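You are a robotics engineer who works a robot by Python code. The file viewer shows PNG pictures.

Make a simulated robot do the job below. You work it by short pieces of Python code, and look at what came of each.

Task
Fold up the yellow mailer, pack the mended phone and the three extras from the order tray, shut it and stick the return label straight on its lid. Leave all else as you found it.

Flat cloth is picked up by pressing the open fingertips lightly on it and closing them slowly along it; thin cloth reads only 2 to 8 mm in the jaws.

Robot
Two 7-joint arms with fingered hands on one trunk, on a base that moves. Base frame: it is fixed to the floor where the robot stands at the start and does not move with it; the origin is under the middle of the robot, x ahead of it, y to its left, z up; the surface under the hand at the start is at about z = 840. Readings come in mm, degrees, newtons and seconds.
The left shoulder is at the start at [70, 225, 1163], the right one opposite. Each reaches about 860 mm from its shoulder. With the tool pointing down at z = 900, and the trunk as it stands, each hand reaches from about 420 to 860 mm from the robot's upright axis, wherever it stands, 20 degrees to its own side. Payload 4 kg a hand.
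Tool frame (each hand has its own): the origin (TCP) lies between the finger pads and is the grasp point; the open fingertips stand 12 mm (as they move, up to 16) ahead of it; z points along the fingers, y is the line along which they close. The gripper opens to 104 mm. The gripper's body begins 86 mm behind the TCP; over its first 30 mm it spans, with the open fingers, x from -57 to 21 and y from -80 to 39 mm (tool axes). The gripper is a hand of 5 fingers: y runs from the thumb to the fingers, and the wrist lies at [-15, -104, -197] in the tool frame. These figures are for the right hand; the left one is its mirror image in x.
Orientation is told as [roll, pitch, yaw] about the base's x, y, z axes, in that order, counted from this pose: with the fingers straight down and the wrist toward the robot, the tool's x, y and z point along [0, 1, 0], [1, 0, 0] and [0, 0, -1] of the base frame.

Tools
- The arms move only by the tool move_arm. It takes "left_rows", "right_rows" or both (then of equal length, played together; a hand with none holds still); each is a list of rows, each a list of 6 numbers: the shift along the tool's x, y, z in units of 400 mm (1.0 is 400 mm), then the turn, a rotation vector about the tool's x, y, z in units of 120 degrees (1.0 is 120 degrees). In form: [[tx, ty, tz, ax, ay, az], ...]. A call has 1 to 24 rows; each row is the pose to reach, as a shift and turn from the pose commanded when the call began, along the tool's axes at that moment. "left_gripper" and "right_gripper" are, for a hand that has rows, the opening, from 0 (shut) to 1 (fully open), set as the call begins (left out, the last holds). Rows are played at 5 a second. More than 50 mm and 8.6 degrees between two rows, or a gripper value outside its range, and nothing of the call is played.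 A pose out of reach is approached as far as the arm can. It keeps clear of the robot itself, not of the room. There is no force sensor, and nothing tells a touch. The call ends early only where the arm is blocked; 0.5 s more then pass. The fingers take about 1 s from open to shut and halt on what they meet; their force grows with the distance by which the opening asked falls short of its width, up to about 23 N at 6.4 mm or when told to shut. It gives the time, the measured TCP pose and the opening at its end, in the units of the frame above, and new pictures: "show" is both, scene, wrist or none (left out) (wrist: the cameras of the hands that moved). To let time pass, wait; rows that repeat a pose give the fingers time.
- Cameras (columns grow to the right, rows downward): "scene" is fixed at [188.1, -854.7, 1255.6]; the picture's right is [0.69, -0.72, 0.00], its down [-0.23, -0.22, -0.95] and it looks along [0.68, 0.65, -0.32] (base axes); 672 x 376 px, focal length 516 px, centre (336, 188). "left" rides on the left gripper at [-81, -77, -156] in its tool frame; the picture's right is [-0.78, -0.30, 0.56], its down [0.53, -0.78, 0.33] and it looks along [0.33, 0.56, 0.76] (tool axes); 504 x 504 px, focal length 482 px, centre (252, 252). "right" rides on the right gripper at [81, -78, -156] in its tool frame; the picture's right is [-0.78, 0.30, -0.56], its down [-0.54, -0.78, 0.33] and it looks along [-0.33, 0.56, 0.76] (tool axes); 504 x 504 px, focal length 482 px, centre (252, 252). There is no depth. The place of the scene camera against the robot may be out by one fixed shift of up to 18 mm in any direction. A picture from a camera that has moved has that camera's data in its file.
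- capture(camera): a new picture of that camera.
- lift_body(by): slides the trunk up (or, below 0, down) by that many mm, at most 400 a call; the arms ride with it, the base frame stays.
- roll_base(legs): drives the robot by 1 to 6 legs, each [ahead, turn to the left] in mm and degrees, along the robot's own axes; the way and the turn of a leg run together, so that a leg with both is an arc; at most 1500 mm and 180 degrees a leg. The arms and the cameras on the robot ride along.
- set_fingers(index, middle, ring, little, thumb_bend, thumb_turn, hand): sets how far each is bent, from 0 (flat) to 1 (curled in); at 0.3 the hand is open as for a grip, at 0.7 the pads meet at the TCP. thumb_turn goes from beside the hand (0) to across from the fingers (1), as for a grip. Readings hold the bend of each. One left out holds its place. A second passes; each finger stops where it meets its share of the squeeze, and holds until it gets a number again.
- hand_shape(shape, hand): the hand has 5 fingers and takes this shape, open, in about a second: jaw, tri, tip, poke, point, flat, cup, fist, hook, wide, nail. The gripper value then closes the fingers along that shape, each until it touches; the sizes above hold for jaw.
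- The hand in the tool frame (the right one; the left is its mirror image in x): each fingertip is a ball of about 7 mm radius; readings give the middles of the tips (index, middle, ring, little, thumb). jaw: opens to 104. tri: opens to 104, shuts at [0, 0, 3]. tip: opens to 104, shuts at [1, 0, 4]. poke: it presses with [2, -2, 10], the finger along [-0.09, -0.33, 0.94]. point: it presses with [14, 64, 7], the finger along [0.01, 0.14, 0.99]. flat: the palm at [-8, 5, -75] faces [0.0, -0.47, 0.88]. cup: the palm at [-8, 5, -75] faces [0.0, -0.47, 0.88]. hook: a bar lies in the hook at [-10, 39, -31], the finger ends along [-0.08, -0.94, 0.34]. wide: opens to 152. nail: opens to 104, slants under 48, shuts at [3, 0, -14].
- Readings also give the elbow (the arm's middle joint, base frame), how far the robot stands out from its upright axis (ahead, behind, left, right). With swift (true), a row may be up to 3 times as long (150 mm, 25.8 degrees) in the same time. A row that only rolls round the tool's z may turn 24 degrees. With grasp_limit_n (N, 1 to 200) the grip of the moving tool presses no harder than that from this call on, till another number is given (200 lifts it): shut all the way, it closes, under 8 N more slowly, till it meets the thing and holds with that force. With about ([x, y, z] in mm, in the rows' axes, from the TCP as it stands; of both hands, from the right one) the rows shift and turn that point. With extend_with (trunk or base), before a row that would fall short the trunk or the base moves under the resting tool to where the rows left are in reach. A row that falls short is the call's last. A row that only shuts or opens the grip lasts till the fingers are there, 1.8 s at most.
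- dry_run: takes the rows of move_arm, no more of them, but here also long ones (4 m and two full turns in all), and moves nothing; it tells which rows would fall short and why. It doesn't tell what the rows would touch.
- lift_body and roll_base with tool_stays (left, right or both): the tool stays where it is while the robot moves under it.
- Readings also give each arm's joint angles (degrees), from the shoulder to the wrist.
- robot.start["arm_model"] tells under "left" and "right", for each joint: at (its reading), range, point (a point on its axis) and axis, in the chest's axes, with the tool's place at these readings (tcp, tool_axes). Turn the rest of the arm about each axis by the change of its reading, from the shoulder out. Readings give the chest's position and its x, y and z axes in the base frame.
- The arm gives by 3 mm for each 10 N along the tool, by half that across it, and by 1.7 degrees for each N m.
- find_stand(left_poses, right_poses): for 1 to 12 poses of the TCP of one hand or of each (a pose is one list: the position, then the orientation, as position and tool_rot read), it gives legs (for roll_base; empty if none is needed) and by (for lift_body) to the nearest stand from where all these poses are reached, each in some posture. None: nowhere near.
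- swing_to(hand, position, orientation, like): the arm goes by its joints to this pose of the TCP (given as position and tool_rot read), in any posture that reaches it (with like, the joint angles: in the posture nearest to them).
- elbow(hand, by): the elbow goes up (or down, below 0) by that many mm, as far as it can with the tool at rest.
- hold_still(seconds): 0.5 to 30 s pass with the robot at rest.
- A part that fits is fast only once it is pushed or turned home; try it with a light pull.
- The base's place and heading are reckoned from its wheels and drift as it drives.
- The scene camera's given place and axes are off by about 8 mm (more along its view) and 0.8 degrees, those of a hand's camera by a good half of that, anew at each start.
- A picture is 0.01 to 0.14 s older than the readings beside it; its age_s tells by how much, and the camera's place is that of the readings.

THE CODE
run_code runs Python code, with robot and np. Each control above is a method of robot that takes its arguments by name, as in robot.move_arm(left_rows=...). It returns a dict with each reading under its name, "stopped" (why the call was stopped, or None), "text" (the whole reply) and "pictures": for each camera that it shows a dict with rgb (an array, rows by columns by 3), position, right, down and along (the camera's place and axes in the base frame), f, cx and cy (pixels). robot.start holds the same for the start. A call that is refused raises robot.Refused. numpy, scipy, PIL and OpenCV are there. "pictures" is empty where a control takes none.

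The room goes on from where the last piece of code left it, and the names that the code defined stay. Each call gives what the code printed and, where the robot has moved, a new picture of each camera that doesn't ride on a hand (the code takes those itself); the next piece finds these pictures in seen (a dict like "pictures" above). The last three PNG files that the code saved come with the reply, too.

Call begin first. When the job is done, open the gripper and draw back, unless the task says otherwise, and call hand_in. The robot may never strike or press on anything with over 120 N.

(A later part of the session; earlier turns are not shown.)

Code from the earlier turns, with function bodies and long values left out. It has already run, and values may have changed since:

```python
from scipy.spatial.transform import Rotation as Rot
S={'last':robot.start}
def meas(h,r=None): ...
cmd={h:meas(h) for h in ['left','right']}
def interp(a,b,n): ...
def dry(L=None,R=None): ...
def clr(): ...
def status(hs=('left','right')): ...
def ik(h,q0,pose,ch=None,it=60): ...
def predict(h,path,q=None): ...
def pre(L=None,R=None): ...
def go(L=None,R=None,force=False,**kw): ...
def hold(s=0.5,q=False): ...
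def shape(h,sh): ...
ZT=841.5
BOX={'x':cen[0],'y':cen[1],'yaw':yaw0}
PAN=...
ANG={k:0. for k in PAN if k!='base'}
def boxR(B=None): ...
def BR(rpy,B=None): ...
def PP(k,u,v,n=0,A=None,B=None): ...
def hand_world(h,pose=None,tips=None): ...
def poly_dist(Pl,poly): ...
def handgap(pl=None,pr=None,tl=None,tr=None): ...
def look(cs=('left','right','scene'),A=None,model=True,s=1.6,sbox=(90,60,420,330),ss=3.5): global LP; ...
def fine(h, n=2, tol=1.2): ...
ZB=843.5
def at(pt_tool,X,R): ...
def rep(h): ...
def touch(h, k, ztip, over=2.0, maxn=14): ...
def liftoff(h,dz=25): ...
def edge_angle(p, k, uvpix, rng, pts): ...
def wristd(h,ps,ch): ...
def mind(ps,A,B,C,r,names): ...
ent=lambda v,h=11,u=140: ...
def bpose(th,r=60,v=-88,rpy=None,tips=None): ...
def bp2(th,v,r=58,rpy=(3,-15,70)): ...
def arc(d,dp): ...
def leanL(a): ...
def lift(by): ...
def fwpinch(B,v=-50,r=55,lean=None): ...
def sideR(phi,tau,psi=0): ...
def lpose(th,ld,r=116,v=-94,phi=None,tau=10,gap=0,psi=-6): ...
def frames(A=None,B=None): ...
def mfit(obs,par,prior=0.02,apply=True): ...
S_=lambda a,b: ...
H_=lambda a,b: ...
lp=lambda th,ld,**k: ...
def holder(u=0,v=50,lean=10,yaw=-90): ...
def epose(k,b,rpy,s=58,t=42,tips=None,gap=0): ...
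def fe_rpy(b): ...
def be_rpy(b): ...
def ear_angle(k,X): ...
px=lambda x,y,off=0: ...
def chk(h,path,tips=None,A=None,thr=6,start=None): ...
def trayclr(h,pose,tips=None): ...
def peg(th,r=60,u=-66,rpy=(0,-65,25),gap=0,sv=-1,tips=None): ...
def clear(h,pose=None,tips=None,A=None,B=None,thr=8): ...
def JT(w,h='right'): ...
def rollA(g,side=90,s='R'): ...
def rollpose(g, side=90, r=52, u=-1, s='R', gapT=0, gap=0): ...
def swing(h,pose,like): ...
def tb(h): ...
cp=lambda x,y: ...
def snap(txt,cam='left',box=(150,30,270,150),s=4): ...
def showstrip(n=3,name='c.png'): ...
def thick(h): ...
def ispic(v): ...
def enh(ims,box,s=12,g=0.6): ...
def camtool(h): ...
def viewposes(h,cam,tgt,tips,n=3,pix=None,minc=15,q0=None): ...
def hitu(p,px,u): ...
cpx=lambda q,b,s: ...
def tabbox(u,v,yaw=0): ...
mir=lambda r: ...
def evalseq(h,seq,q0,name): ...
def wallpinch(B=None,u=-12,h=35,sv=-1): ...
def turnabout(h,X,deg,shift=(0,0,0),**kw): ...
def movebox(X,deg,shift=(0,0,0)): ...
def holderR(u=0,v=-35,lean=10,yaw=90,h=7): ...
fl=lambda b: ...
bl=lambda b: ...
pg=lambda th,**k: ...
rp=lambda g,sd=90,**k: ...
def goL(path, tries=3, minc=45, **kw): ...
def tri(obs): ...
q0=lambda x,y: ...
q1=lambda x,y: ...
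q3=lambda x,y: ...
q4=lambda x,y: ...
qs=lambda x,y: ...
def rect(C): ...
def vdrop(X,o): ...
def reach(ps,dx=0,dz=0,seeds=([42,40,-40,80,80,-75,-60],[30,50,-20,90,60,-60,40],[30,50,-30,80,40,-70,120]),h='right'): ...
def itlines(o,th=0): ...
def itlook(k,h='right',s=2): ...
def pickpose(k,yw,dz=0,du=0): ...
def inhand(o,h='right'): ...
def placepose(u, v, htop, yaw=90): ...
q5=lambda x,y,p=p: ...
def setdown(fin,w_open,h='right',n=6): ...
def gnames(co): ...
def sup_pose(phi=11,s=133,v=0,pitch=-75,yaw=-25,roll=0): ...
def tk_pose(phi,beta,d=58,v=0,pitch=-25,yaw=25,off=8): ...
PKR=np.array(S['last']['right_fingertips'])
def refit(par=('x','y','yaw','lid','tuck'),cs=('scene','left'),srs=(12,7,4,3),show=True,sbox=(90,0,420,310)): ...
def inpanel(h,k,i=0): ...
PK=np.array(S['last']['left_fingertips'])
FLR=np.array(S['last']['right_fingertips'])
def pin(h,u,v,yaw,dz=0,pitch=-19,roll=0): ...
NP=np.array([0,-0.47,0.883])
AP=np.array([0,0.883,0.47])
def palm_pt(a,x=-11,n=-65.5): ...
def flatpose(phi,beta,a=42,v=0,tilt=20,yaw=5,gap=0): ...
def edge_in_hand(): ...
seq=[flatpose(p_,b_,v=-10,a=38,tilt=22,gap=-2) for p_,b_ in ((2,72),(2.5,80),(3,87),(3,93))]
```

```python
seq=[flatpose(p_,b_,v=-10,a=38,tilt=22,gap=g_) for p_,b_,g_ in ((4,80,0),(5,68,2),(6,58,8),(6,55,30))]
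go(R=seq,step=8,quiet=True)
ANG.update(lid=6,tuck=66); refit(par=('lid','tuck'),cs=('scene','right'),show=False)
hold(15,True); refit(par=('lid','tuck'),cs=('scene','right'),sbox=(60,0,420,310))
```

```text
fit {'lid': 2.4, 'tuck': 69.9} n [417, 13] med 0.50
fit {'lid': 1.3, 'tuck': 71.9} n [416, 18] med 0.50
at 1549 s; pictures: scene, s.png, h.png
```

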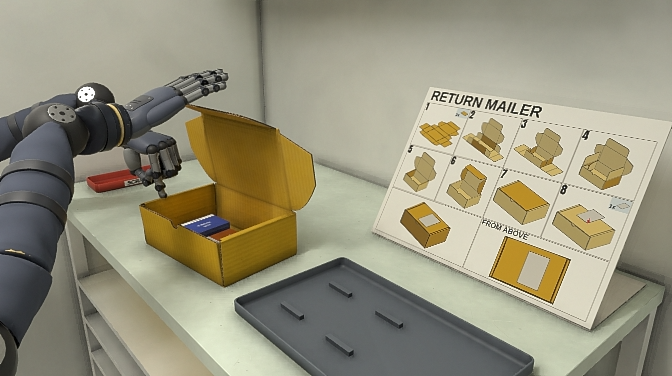

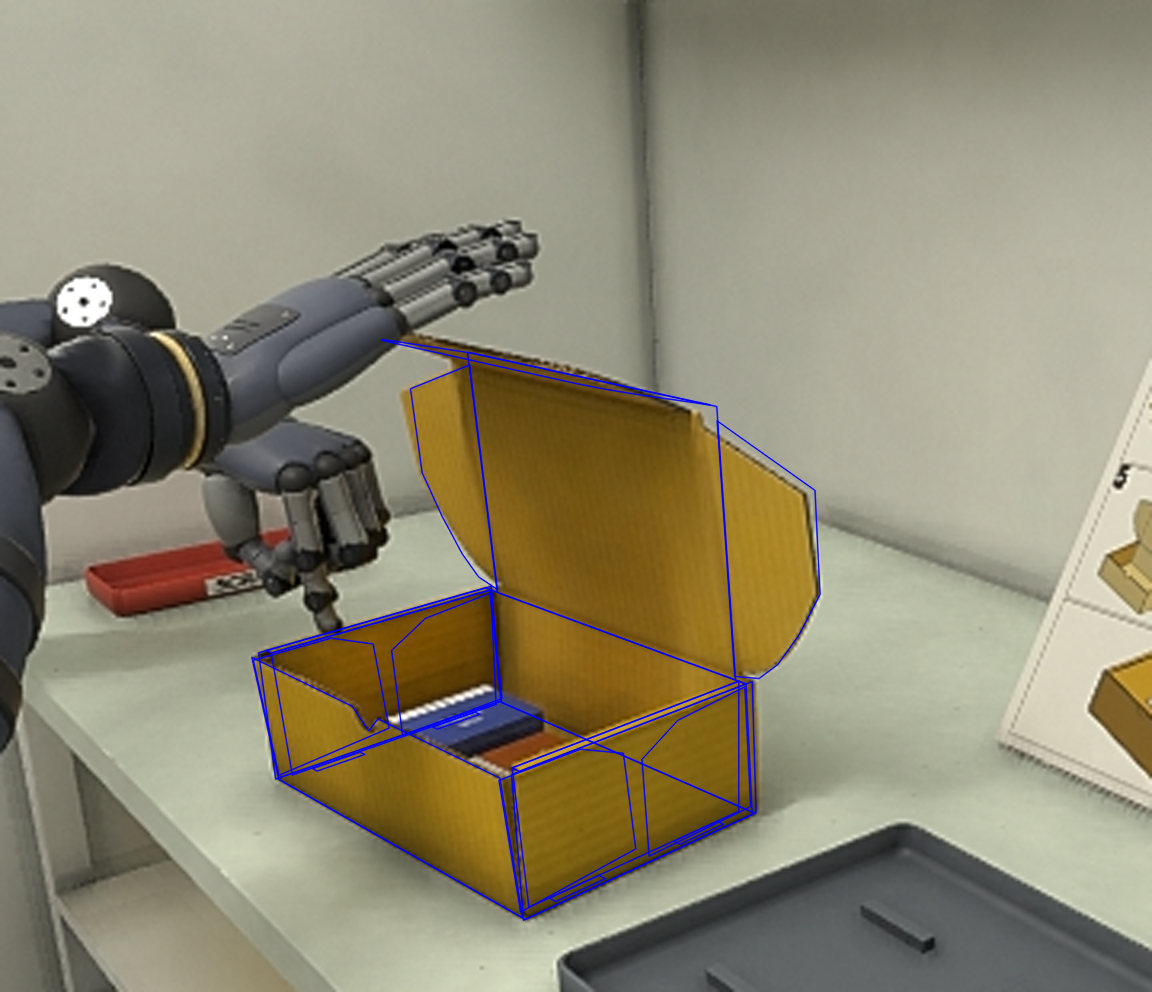

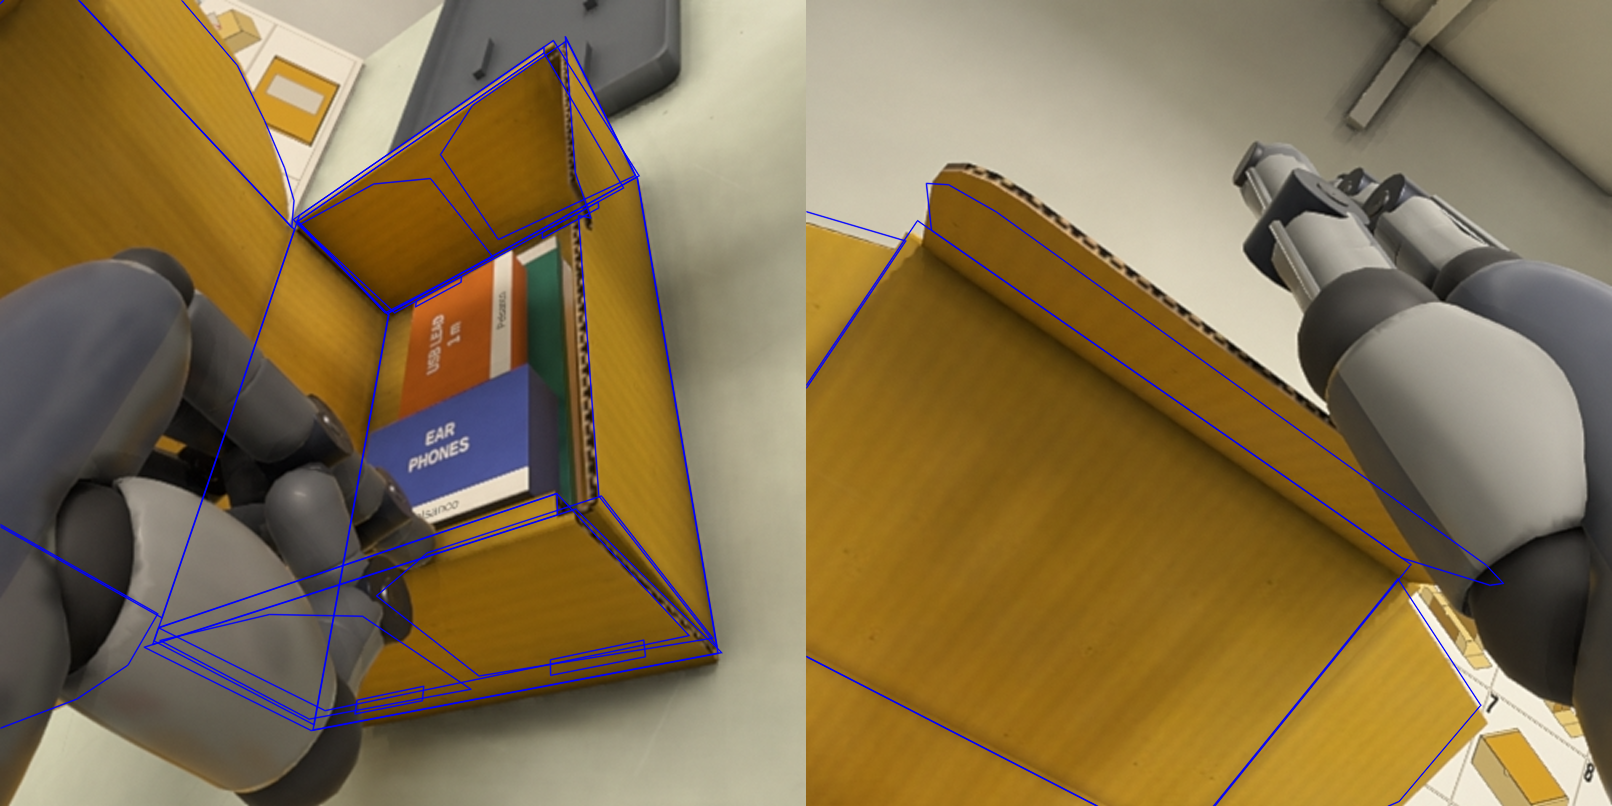

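```python
ANG.update(lid=5.8,tuck=62)
def wingpose(sv,al,phi,rpy,s=70,w=53,off=8):
    k='wingL' if sv>0 else 'wingR'; tp=PK if sv>0 else PKR
    return at(tp[0],PP(k,153+s,sv*(107+w),-off,{'lid':phi,k:al}),BR(list(rpy)))
def wphi(al,phi0=5.8,g=11): return phi0+g*np.cos(np.radians(al))*min(1,al/15)
ALS=(0,10,20,35,50,65,80,95,105,115)
for pitch,yaw in ((-45,70),(-45,85),(-60,70),(-60,85)):
    seq=[wingpose(-1,a_,wphi(a_),(0,pitch,yaw-a_*0.05)) for a_ in ALS]
    o=predict('right',interp(cmd['right'],seq[0],14)+seq)
    cl_={}
    for ps,a_ in zip(seq,ALS):
        for k_,v_ in clear('right',ps,PKR,{'lid':wphi(a_),'wingR':a_},thr=20).items():
            if k_ not in cl_ or v_[1]<cl_[k_][1]: cl_[k_]=v_
    print(pitch,yaw,o[14][0].round(),o[-1][0].round(),round(max(x_[1] for x_ in o),1),'el',o[14][2].round(),'wr',o[14][3].round(),cl_)
    for pp,py in ((-25,-30),(-35,-30),(-30,-50)):
        hp=pin('left',-42,-114,py,pitch=pp); print('   ',pp,py,min(handgap(hp,ps,PK,PKR) for ps in seq))
for pp,py in ((-25,-30),(-35,-30),(-30,-50)):
    hp=pin('left',-42,-114,py,pitch=pp); o=predict('left',interp(cmd['left'],hp,10)); print(pp,py,o[-1][0].round(),round(o[-1][1],1),o[-1][2].round(),[ {k_:v_ for k_,v_ in clear('left',hp,PK,A_,thr=30).items() if k_ in('tuck','wingR','front','lid')} for A_ in ({'lid':22,'wingR':30},{'lid':12,'wingR':90},{'lid':3,'wingR':115})])
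```

```text
-45 70 [ 72.  24. -97.   2.   5.  93.  72.] [ 69.  20. -70.   2. -19.  92.  72.] 56.5 el [ 410. -345. 1144.] wr [ 675. -482. 1059.] {'wingR': ('i2', -3.2), 'lid': ('r1', 16.1)}
    -25 -30 (16, 'm1', 't2')
    -35 -30 (23, 'm1', 't2')
    -30 -50 (15, 'm1', 't2')
-45 85 [  74.   24. -100.    5.    3.  104.   71.] [  76.   41. -103.   46.    6.   75.   68.] 54.0 el [ 412. -345. 1151.] wr [ 685. -470. 1070.] {'wingR': ('m1', -5.7), 'lid': ('l1', 4.8)}
    -25 -30 (20, 'm1', 'i3')
    -35 -30 (27, 'm1', 'i3')
    -30 -50 (18, 'r1', 'i3')
-60 70 [ 66.  25. -64.   2. -12.  98.  70.] [ 62.  20. -53.   2. -20.  96.  66.] 42.6 el [ 402. -348. 1127.] wr [ 657. -484. 1012.] {'wingR': ('i1', -4.9)}
    -25 -30 (12, 'm1', 't2')
    -35 -30 (20, 'm1', 't2')
    -30 -50 (11, 'm1', 't2')
-60 85 [ 69.  23. -69.   2. -13. 111.  73.] [ 65.  20. -59.   2. -21. 104.  69.] 77.2 el [ 410. -340. 1139.] wr [ 672. -472. 1037.] {'wingR': ('i2', -0.5), 'lid': ('l1', 13.3)}
    -25 -30 (20, 'm1', 'i3')
    -35 -30 (27, 'm1', 'i3')
    -30 -50 (18, 'r1', 'i3')
-25 -30 [ 25. -23. -41.  77. -20. -51.  22.] 0.0 [257.  83. 977.] [{'front': ('t2', 22.6), 'tuck': ('palm', 27.9)}, {'front': ('t2', 22.6), 'wingR': ('m1', 3.1)}, {'front': ('t2', 22.6), 'wingR': ('r1', 22.5)}]
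-35 -30 [ 17. -23. -39.  79. -29. -38.  23.] 0.0 [223.  84. 961.] [{'front': ('t2', 14.5)}, {'front': ('t2', 14.5), 'wingR': ('m1', 9.2)}, {'front': ('t2', 14.5), 'wingR': ('r1', 27.1)}]
-30 -50 [ 27. -16. -38.  78.  13. -42.  -9.] 0.0 [274. 120. 969.] [{'front': ('t2', 18.8), 'tuck': ('wrist', 25.4)}, {'front': ('t2', 18.8), 'wingR': ('r1', 1.4)}, {'front': ('t2', 18.8), 'wingR': ('l1', 14.2)}]
at 1549 s; pictures: none, as the robot has not moved
```

```python
def wR(yaw,pitch,roll): return BR([0,pitch,yaw])@Rot.from_rotvec([0,0,np.radians(roll)]).as_matrix()
def wingpose(sv,al,ypr,s=70,w=None,off=8,phi=None,phi0=5.8):
    k='wingL' if sv>0 else 'wingR'; tp=PK if sv>0 else PKR
    w=np.interp(al,[0,60],[57,50]) if w is None else w; phi=wphi(al,phi0,8) if phi is None else phi
    return at(tp[0],PP(k,153+s,sv*(107+w),-off,{'lid':phi,k:al}),wR(*ypr))
def clear2(h,pose,tips,A,skip=('i3',)):
    C,r,nm=hand_world(h,pose,tips); m=np.array([n not in skip for n in nm]); F=frames(A); best=(99,'','')
    for k in PAN:
        d=poly_dist((C[m]-F[k][1])@F[k][0],PAN[k][3])-r[m]-1; i=d.argmin()
        if d[i]<best[0]: best=(round(float(d[i]),1),k,np.array(nm)[m][i])
    z=(C[:,2]-r).min()-ZT
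    return best if z>best[0] else (round(float(z),1),'table','')
out=[]
seedR=[40,40,-40,80,60,-50,0]
for yaw in (30,45,60,75):
  for pitch in (-20,-35,-50,-65):
    for roll in (-90,-60,-30,0,30,60):
        ypr=(yaw,pitch,roll); q=np.array(seedR,float); me=0; cm=(99,); qs=[]
        for a_ in (0,20,50,85,115):
            ps=wingpose(-1,a_,ypr); q,e,el,wr=ik('right',q,ps); me=max(me,e); qs.append(q)
            if me>1: break
            cm=min(cm,clear2('right',ps,PKR,{'lid':wphi(a_,5.8,8),'wingR':a_}))
        if me<1: out.append((cm,ypr,qs[0].round(),qs[-1].round()))
out.sort(key=lambda o:-o[0][0])
for o in out[:14]: print(o)
```

```text
((7.8, 'wingR', np.str_('i2')), (60, -65, 60), array([ 25.,  34., -10.,  74., 109., -33., -22.]), array([ 15.,  39., -18.,  93.,  99., -17.,  -6.]))
((4.5, 'wingR', np.str_('i2')), (45, -65, 60), array([ 18.,  35., -14.,  87.,  67., -13.,  22.]), array([  6.,  20.,  -3., 103.,  43., -23.,  30.]))
((4.4, 'wingR', np.str_('i2')), (75, -65, 60), array([ 36.,  32., -12.,  55., 118., -56., -35.]), array([ 22.,  34., -13.,  80., 114., -42., -25.]))
((4.1, 'wingR', np.str_('i2')), (60, -50, 60), array([ 30.,  42., -21.,  80.,  86., -32.,   2.]), array([ 20.,  43., -22.,  99.,  62., -28.,  29.]))
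((4.0, 'wingR', np.str_('t3')), (45, -50, 60), array([ 23.,  37., -15.,  92.,  43., -31.,  42.]), array([ 13.,  29., -11., 107.,  26., -39.,  51.]))
((3.8, 'wingR', np.str_('i2')), (60, -65, 30), array([ 33.,  28.,  -5.,  54., 126., -58., -69.]), array([ 18.,  27.,  -6.,  79., 123., -45., -63.]))
((3.1, 'wingR', np.str_('i2')), (75, -65, 30), array([ 59.,  25., -13.,   9., 125., -87., -83.]), array([ 30.,  28.,  -9.,  61., 127., -65., -66.]))
((1.9, 'wingR', np.str_('t3')), (30, -50, 60), array([ 18.,  24.,  -7.,  99.,  10., -41.,  61.]), array([ 10.,  16.,  -9., 112.,  -2., -48.,  63.]))
((1.8, 'wingR', np.str_('i2')), (45, -50, 30), array([ 26.,  40., -17.,  80., 103., -27., -37.]), array([ 19.,  46., -26.,  98.,  72., -13.,  -1.]))
((1.1, 'wingR', np.str_('i2')), (30, -65, 60), array([ 13.,  14.,   2.,  95.,  19., -22.,  47.]), array([  4.,   2.,   3., 108.,   8., -26.,  46.]))
((0.8, 'wingR', np.str_('i2')), (75, -50, 60), array([ 39.,  38., -19.,  63., 105., -51., -24.]), array([ 27.,  42., -23.,  86.,  97., -39.,  -8.]))
((0.3, 'wingR', np.str_('i1')), (30, -50, 30), array([ 20.,  38., -16.,  92.,  42., -17.,  21.]), array([  9.,  24.,  -8., 107.,  26., -27.,  24.]))
((0.2, 'wingR', np.str_('i2')), (45, -65, 30), array([ 21.,  26.,  -1.,  73., 120., -36., -64.]), array([ 10.,  25.,  -5.,  92., 115., -24., -58.]))
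((0.2, 'wingR', np.str_('i2')), (60, -35, 60), array([ 37.,  44., -27.,  83.,  66., -43.,  18.]), array([ 29.,  44., -26., 101.,  49., -45.,  38.]))
at 1549 s; pictures: none, as the robot has not moved
```

```python
def wypr(al,sv=-1):
    t=al/115; y=np.array([62,-60,60])*(1-t)+np.array([70,-55,55])*t
    return (y[0],y[1],y[2]) if sv<0 else (-y[0],y[1],-y[2])
rp1=(np.array([560,-290,1060.]),cmd['right'][1])
print(chk('right',[(cmd['right'][0]+[-40,0,20],None),rp1],FLR,thr=20))
go(R=[(cmd['right'][0]+[-40,0,20],None),rp1],quiet=True)
print(clear('right',thr=60))
shape('right','poke'); hold(0.5,True); PKR=np.array(S['last']['right_fingertips']); print(PKR)
w0=wingpose(-1,0,wypr(0),off=20,phi=5.8); w1=(w0[0]+boxR()@np.array([0,-45,0.]),w0[1]); w2=(w0[0]+boxR()@np.array([-60,-80,20.]),w0[1])
print(chk('right',[w2,w1,w0],PKR,thr=20)); pre(R=[w2,w1,w0]); r=dry(R=[w2,w1,w0]+[wingpose(-1,a_,wypr(a_)) for a_ in (30,60,90,115)])
hp=pin('left',-38,-114,-42,pitch=-35)
print([ {k_:v_ for k_,v_ in clear('left',hp,PK,A_,thr=30).items() if k_ in('tuck','wingR','front','lid')} for A_ in ({'lid':22,'wingR':30},{'lid':10,'wingR':80},{'lid':7,'wingR':95},{'lid':3,'wingR':115})], min(handgap(hp,wingpose(-1,a_,wypr(a_)),PK,PKR) for a_ in ALS))
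```

```text
{'hand': (117, 'palm', 't2')}
{}
[[  2.9   0.9   3.7]
 [ -9.6  -3.  -46.9]
 [-24.9  -6.8 -55. ]
 [-36.9  -8.8 -60.9]
 [  5.6  -2.6 -41. ]]
{'hand': (265, 'm1', 'i3'), 'wingR': ('i3', 12.0)}
pred right J [ 53.  55. -69.  71.   7.  19. 112.] maxerr 0.1 elbow [ 285. -485. 1124.] 
every row is in reach
right fingertips at the last pose, as now bent (base frame): [[674.0, -211.0, 988.0], [664.0, -258.0, 1007.0], [665.0, -274.0, 999.0], [666.0, -287.0, 993.0], [659.0, -244.0, 1014.0]]
[{'front': ('t2', 14.1)}, {'front': ('t2', 14.1), 'wingR': ('m1', 10.0)}, {'front': ('t2', 14.1), 'wingR': ('r1', 7.9)}, {'front': ('t2', 14.1), 'wingR': ('l1', 18.0)}] (5, 'm1', 't2')
at 1553 s; pictures: scene
```

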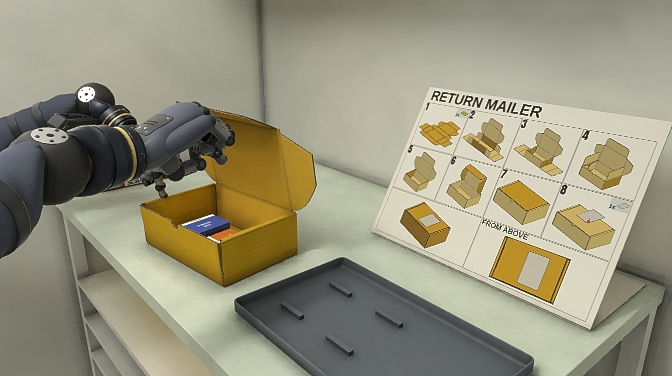

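```python
for pp,py,pr in ((-35,-42,0),(-45,-42,0),(-45,-30,0),(-40,-55,0),(-40,-42,-15),(-40,-42,15)):
    hp=pin('left',-40,-114,py,pitch=pp,roll=pr); o=predict('left',interp(cmd['left'],hp,10))
    cs=[min([v_[1] for k_,v_ in clear('left',hp,PK,A_,thr=40).items() if k_ in('tuck','wingR','lid')]+[40]) for A_ in ({'lid':22,'wingR':30},{'lid':10,'wingR':80},{'lid':7,'wingR':95})]
    print(pp,py,pr,o[-1][0].round(),round(o[-1][1],1),cs,clear('left',hp,PK,thr=40).get('front'),[min(handgap(hp,wingpose(-1,a_,e_),PK,PKR) for a_ in (80,100,115)) for e_ in ((70,-55,55),(82,-55,45),(82,-55,20),(90,-50,30))])
for e_ in ((82,-55,45),(82,-55,20),(90,-50,30)):
    q,e,el,wr=ik('right',[25,34,-10,74,109,-33,-22],wingpose(-1,115,e_)); print(e_,q.round(),round(e,1),[clear2('right',wingpose(-1,a_,e_),PKR,{'lid':wphi(a_,5.8,8),'wingR':a_}) for a_ in (80,115)])
```

```text
-35 -42 0 [ 19. -21. -33.  80.  -1. -35.  -5.] 0.0 [32.8, 11.7, 9.7] ('t2', 13.8) [(5, 'm1', 't2'), (15, 'm1', 't2'), (24, 'r1', 'i3'), (24, 'r1', 'i3')]
-45 -42 0 [ 13. -22. -30.  79.   9. -21. -21.] 0.0 [39.6, 20.1, 17.3] ('t2', 4.6) [(11, 'm1', 't2'), (23, 'm1', 't2'), (32, 'r1', 'i3'), (32, 'r1', 'i3')]
-45 -30 0 [ 12. -23. -37.  78. -42. -23.  31.] 0.1 [40, 22.7, 21.9] ('t2', 5.6) [(13, 'm1', 't2'), (25, 'm1', 't2'), (36, 'm1', 'i3'), (36, 'm1', 'i3')]
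-40 -55 0 [ 24. -14. -35.  77.  32. -31. -28.] 0.0 [35.3, 13.6, 7.3] ('t1', 9.9) [(6, 'm1', 't2'), (16, 'm1', 't2'), (22, 'r1', 'i3'), (22, 'r1', 'i3')]
-40 -42 -15 [ 22. -15. -32.  76.  35. -30. -23.] 0.0 [38.3, 12.7, 8.5] ('t1', 9.1) [(13, 'm1', 't2'), (21, 'm1', 't2'), (23, 'r1', 'i3'), (23, 'r1', 'i3')]
-40 -42 15 [ 15. -23. -40.  78. -38. -30.  18.] 0.0 [37.7, 20.7, 20.7] ('t2', 8.1) [(6, 'm1', 't2'), (18, 'm1', 't2'), (29, 'm1', 't2'), (32, 'm1', 't2')]
(82, -55, 45) [ 32.  32. -13.  68. 114. -61. -44.] 0.0 [(7.1, 'wingR', np.str_('i2')), (0.4, 'wingR', np.str_('i2'))]
(82, -55, 20) [ 41.  27. -11.  49. 117. -82. -74.] 0.0 [(3.8, 'wingR', np.str_('i2')), (0.3, 'wingR', np.str_('i2'))]
(90, -50, 30) [ 45.  28. -16.  48. 114. -82. -65.] 0.0 [(2.7, 'wingR', np.str_('i2')), (-4.0, 'wingR', np.str_('m1'))]
at 1553 s; pictures: none, as the robot has not moved
```

```python
def wypr(al,sv=-1):
    t=al/115; y=np.array([62,-60,60])*(1-t)+np.array([76,-58,35])*t
    return (y[0],y[1],y[2]) if sv<0 else (-y[0],y[1],-y[2])
hp=pin('left',-40,-114,-45,pitch=-40)
print([(a_,handgap(hp,wingpose(-1,a_,wypr(a_)),PK,PKR)[0],clear2('right',wingpose(-1,a_,wypr(a_)),PKR,{'lid':wphi(a_,5.8,8),'wingR':a_})[0]) for a_ in ALS])
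go(R=[w2,w1]); fine('right')
liftoff('left',25)
pth=[pin('left',-50,60,-65,dz=35,pitch=-30),pin('left',-45,-114,-45,dz=30,pitch=-40)]
print(chk('left',pth,PK,thr=15)); goL(pth); fine('left')
go(L=pin('left',-40,-114,-45,dz=8,pitch=-40),step=12,quiet=True); fine('left'); rep('left')
look(sbox=(60,0,420,310),ss=3.2)
```

```text
[(0, 79, 7.9), (10, 74, 11.0), (20, 69, 13.0), (35, 62, 13.9), (50, 51, 13.3), (65, 40, 11.5), (80, 32, 8.9), (95, 27, 5.8), (105, 21, 3.8), (115, 16, 2.0)]
right pos [ 741.  -330.2  993.8] rpy [ 56.3 -25.5 -10. ] w 0.1 err [-0.9 -2.7  2.6] 0.2° J [ 55  57 -72  65   6  26 116]
  elbows [320. 303. 990.] [ 281. -492. 1133.] wallclr 123 chest [  49.   -0. 1242.] t 1555.4
{'hand': (123, 'i2', 't1')}
left pos [ 610.4 -229.5  959.6] rpy [  0.  -40.  -42.8] w 0.0 err [ 0.8 -0.  -1.3] 0.3° J [ 36  -3 -60  84  -7 -34  37]
  elbows [320. 191. 983.] [ 285. -488. 1130.] wallclr 234 chest [ 5.000e+01 -1.000e+00  1.241e+03] t 1560.6
left tips box [[-40.2, -114.9, 94.3], [-64.2, -95.4, 125.1]] tool [-3.1, 0.7, 2.8] [-6.5, -3.1, -40.6] lag [0.1 0.  0.6]
at 1562 s; pictures: scene, s.png, h.png
```

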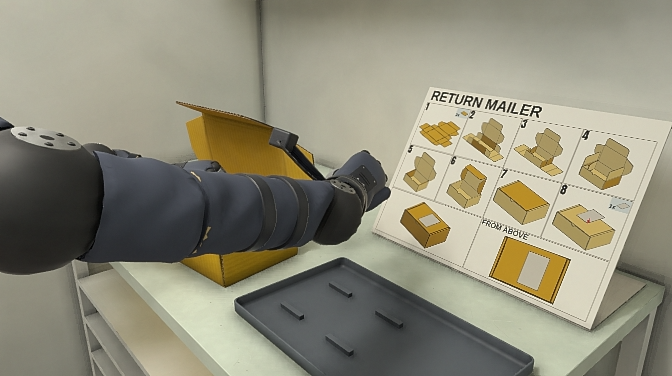

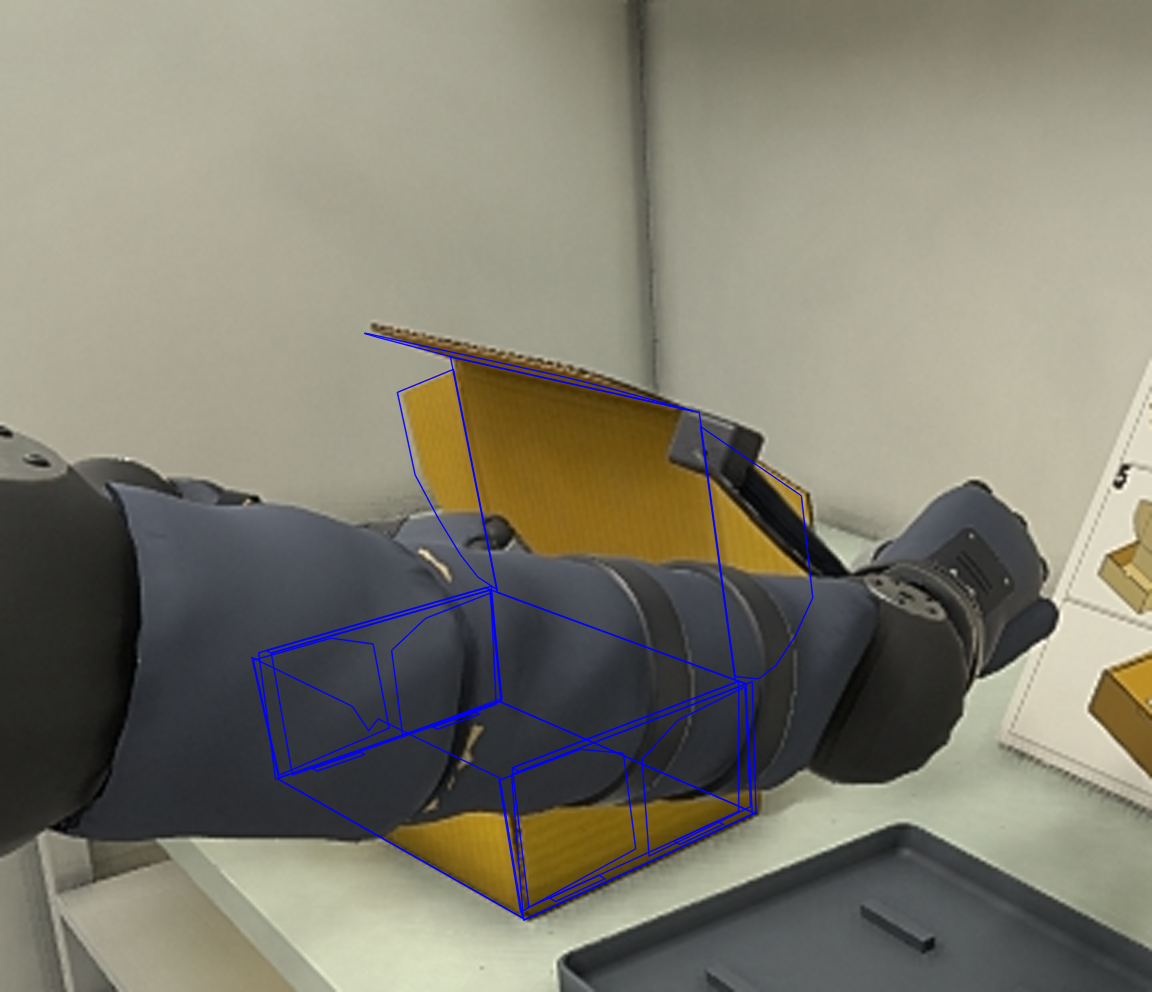

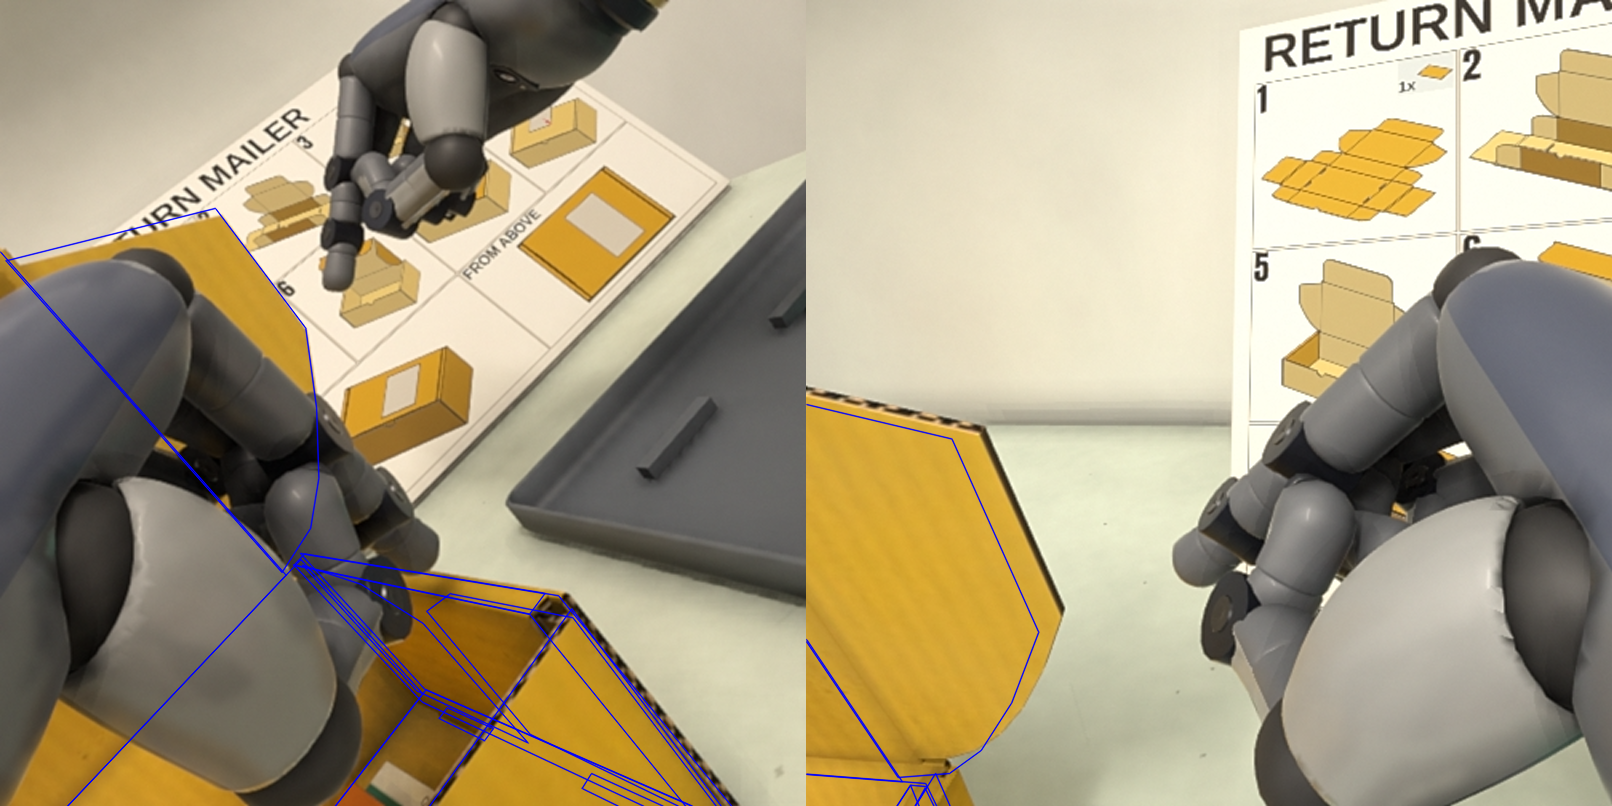

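```python
go(L=pin('left',-40,-113.3,-45,dz=5,pitch=-40),quiet=True); fine('left')
touch('left',0,ZB+85,over=6.5)
go(R=w0,step=15,quiet=True); fine('right'); print(inpanel('right','wingR'))
seq=[wingpose(-1,0,wypr(0),phi=5.8)]+[wingpose(-1,a_,wypr(a_)) for a_ in (7,15,25,35,45,55)]
go(R=seq,step=6); rep('left'); rep('right')
ANG.update(lid=13,wingR=45); look(sbox=(60,0,420,310),ss=3.2)
```

```text
left tips box [[-37.9, -112.1, 81.6], [-63.2, -93.7, 112.6]] tool [-1.7, 0.6, 3.0] [-6.5, -3.1, -40.6] lag [1.2 1.2 3.2]
[ 221.8 -164.6  -19. ]
right pos [ 682.5 -265.2  979.9] rpy [ 50.9 -35.4   5.5] w 0.1 err [ 3.1 -1.8 -0.7] 0.5° J [ 46  58 -64  75   5  32 100]
  elbows [327. 197. 988.] [ 260. -498. 1112.] wallclr 228 chest [  49.    0. 1241.] t 1571.4
left tips box [[-39.2, -113.3, 81.8], [-63.5, -93.7, 112.5]] tool [-3.3, 1.0, 2.9] [-6.5, -3.1, -40.6] lag [0.9 1.3 3.1]
right tips box [[26.5, -145.8, 136.2], [9.2, -178.6, 159.5]] tool [2.1, -0.3, 2.7] [5.6, -2.6, -41.0] lag [ 3.1 -1.8 -0.7]
at 1571 s; pictures: scene, s.png, h.png
```

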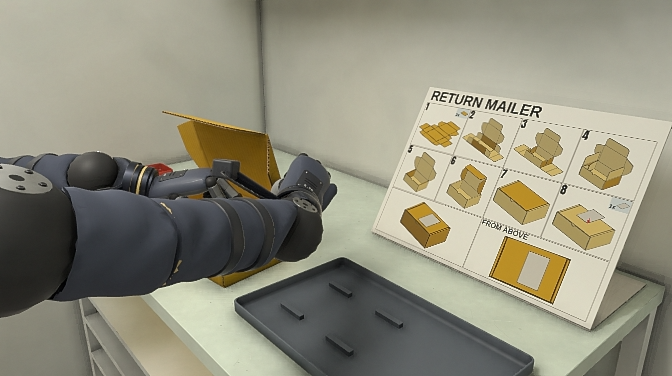

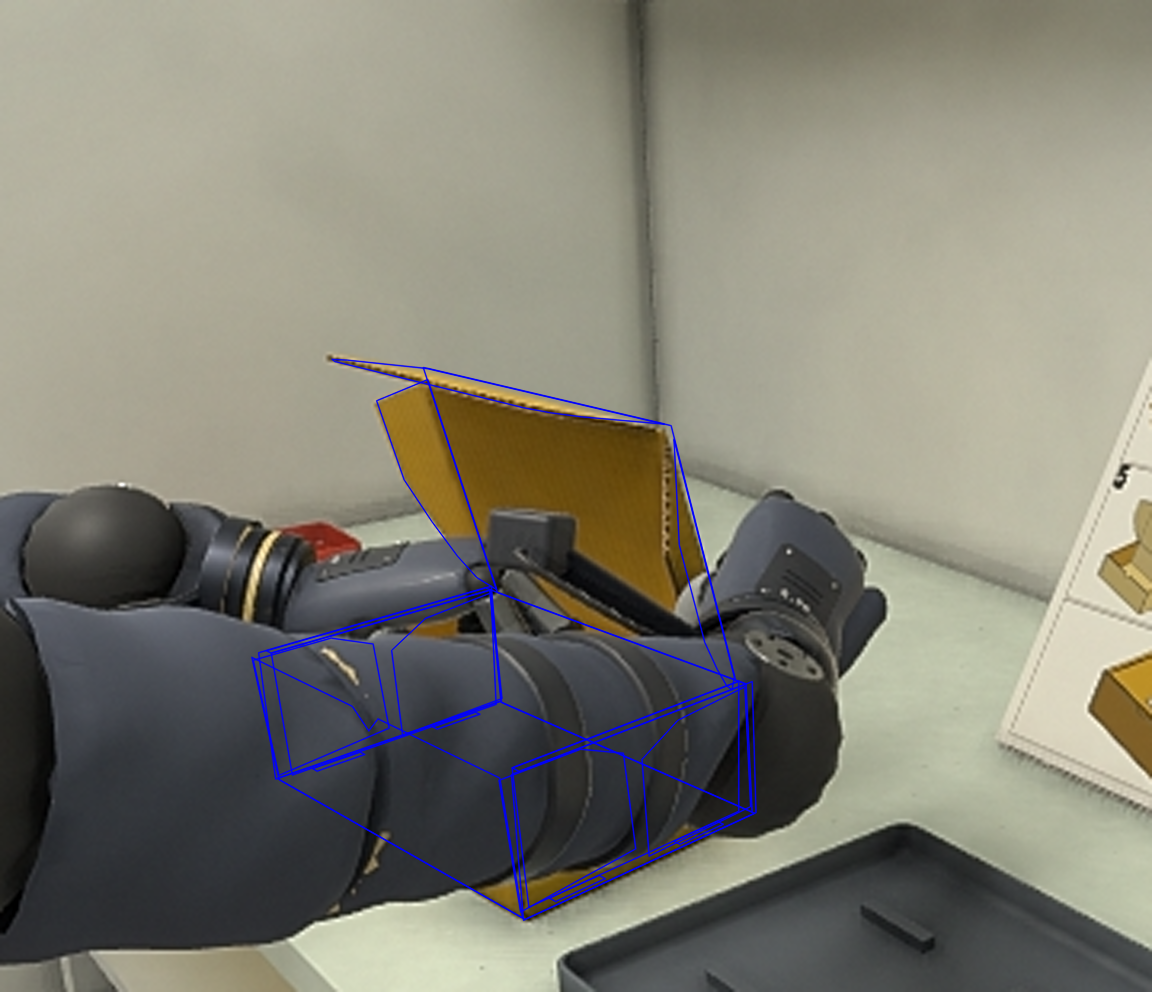

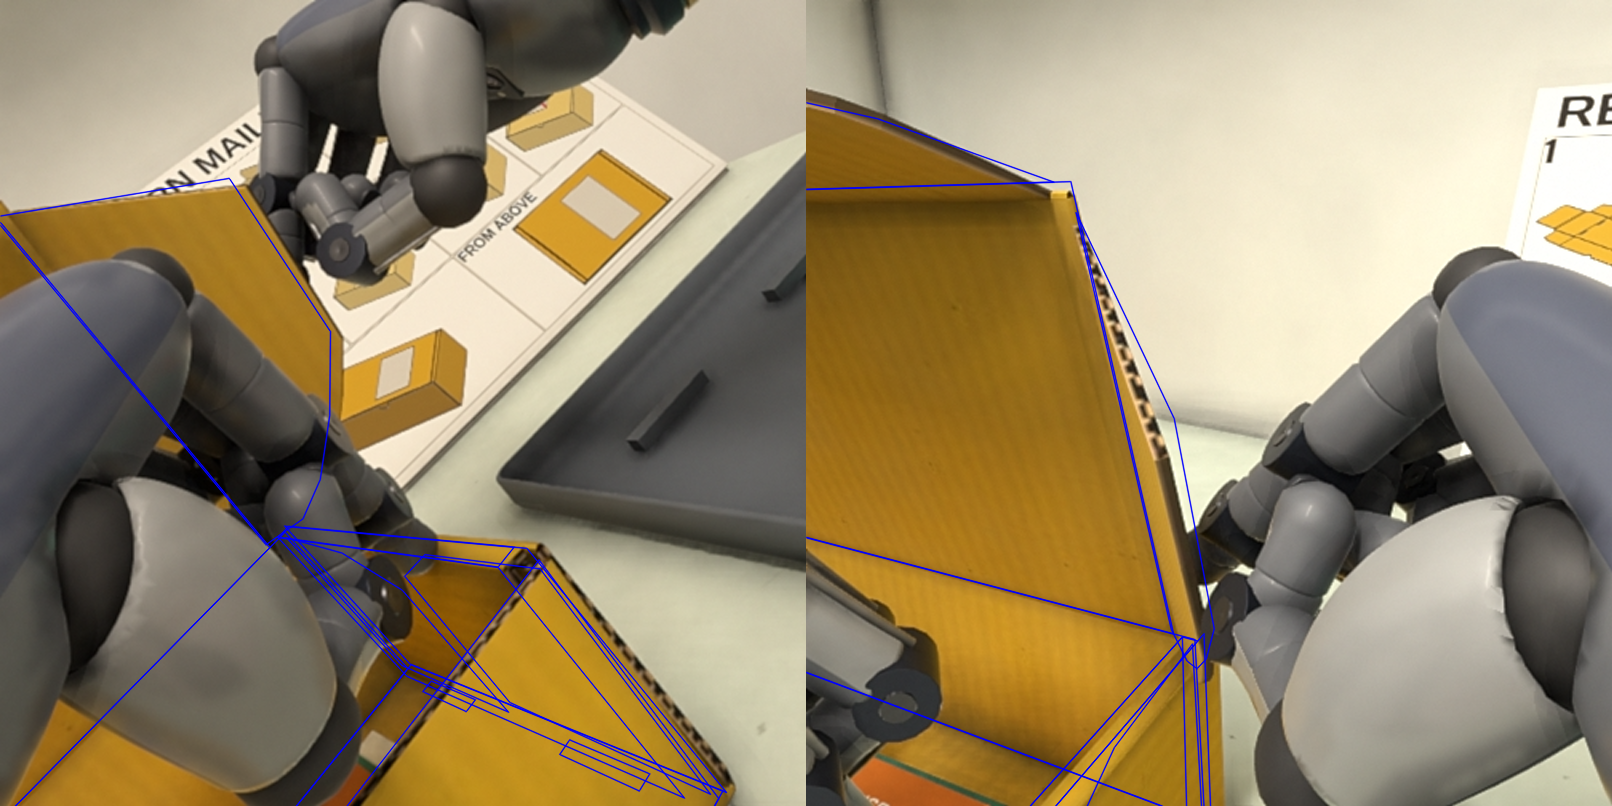

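```python
seq=[wingpose(-1,a_,wypr(a_)) for a_ in (65,75,85,95,105,113)]
go(R=seq,step=6); rep('left'); rep('right')
ANG.update(lid=5,wingR=110,tuck=60); look(sbox=(60,0,420,310),ss=3.2); print(inpanel('right','wingR'))
```

```text
right pos [ 676.3 -216.3  985. ] rpy [ 42.6 -44.   24.4] w 0.1 err [ 0.9 -0.5 -1.3] 0.4° J [ 50  51 -66  68  -2  45  96]
  elbows [326. 197. 986.] [ 293. -472. 1108.] wallclr 228 chest [  49.    0. 1241.] t 1574.3
left tips box [[-39.2, -111.8, 81.0], [-63.6, -93.8, 112.4]] tool [-2.1, -0.3, 2.7] [-6.5, -3.1, -40.6] lag [0.9 1.1 3. ]
right tips box [[23.7, -95.2, 141.4], [7.9, -131.7, 164.1]] tool [1.5, 2.1, 4.4] [5.6, -2.6, -41.0] lag [ 0.9 -0.5 -1.3]
[ 223.1 -152.    -3.8]
at 1574 s; pictures: scene, s.png, h.png
```

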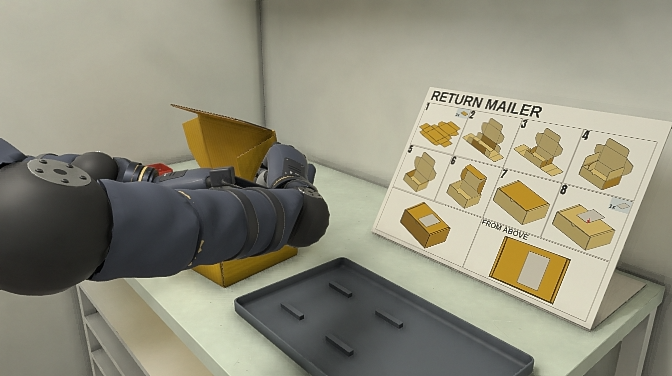

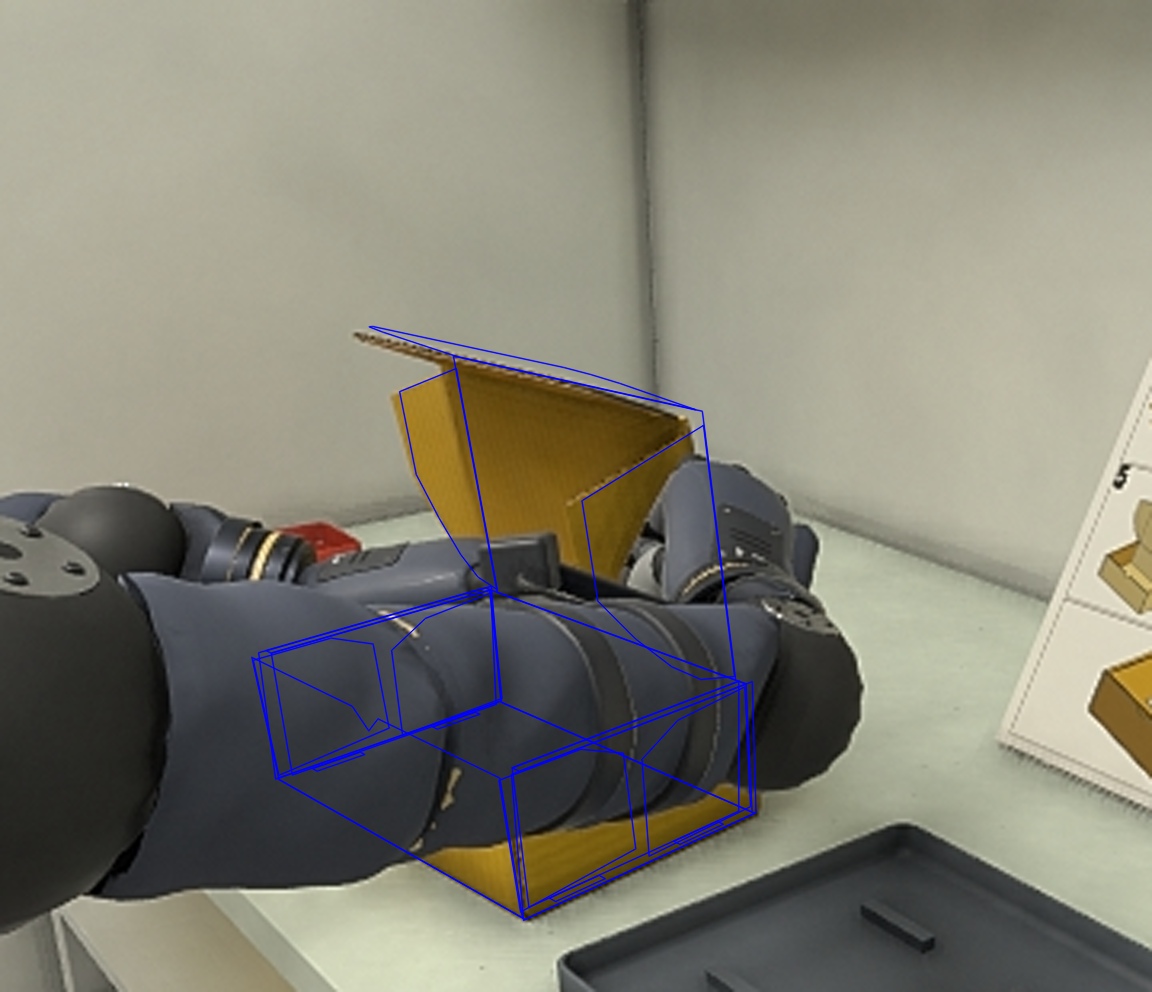

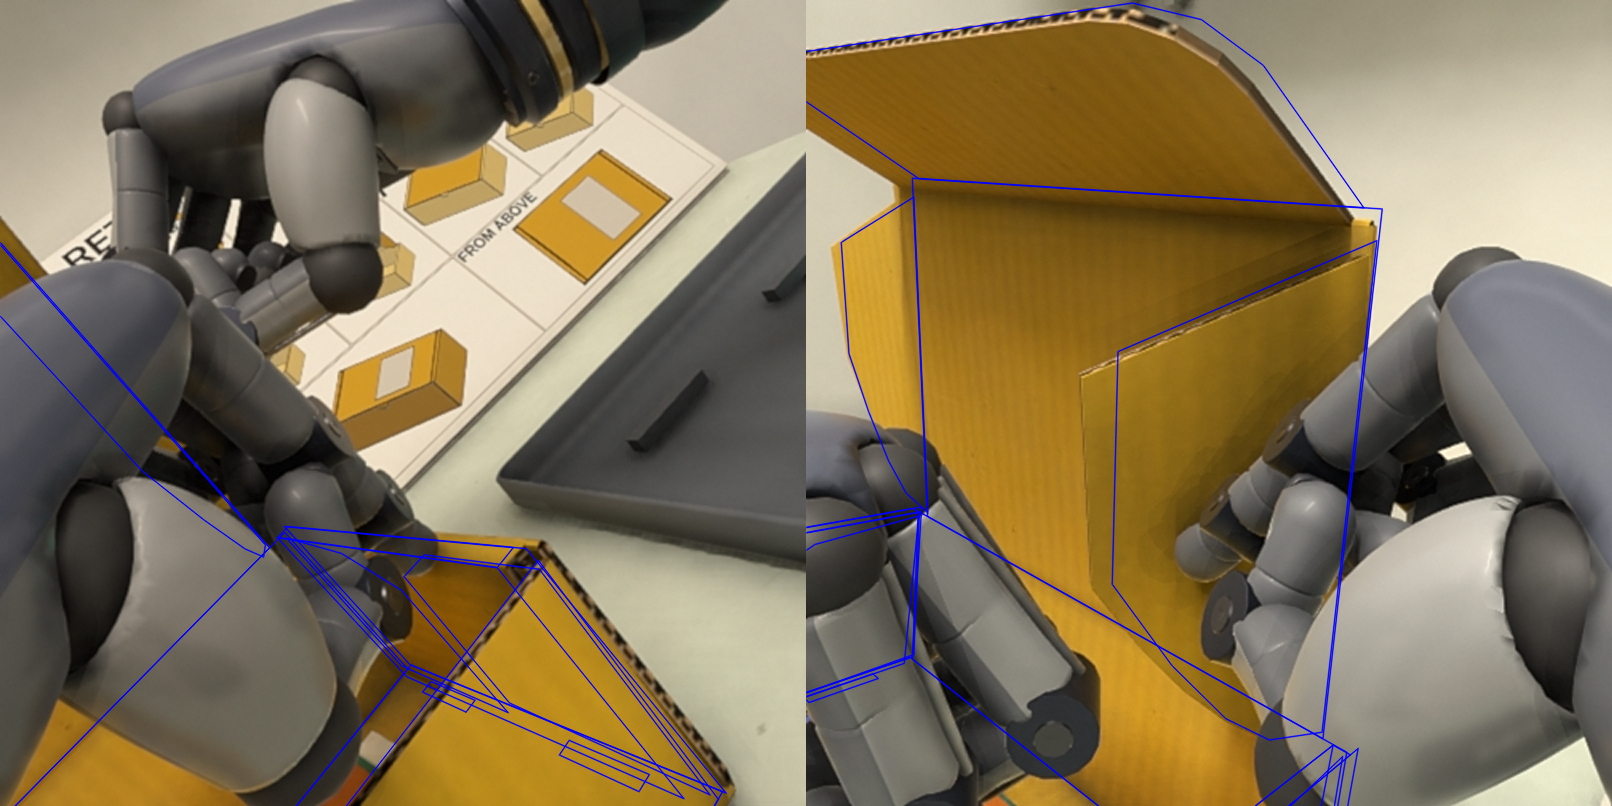

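```python
ph=LP['right']
o_=[(ph,'wingR',272,-174.5,np.array([1081-806,376])/1.6),(ph,'wingR',218,-174.5,np.array([1092-806,594])/1.6),(ph,'wingL',272,174.5,np.array([833-806,248])/1.6),(ph,'lid',303.5,-107.5,np.array([1374-806,222])/1.6)]
mfit(o_,('lid','wingR','y'),apply=False)
hold(10,True)
go(R=[wingpose(-1,a_,wypr(105),phi=6) for a_ in (100,88,78)]+[wingpose(-1,70,wypr(105),phi=6,off=20)],step=6,quiet=True); hold(3,True)
ANG.update(lid=7,wingR=90,tuck=60); look(sbox=(60,0,420,310),ss=3.2)
```

```text
{'lid': 9.9, 'wingR': 120.8, 'y': -122.7} res [ 0.2 -1.5  1.1  0.4 -5.8 -2.6  1.2 -6.9]
at 1590 s; pictures: scene, s.png, h.png
```

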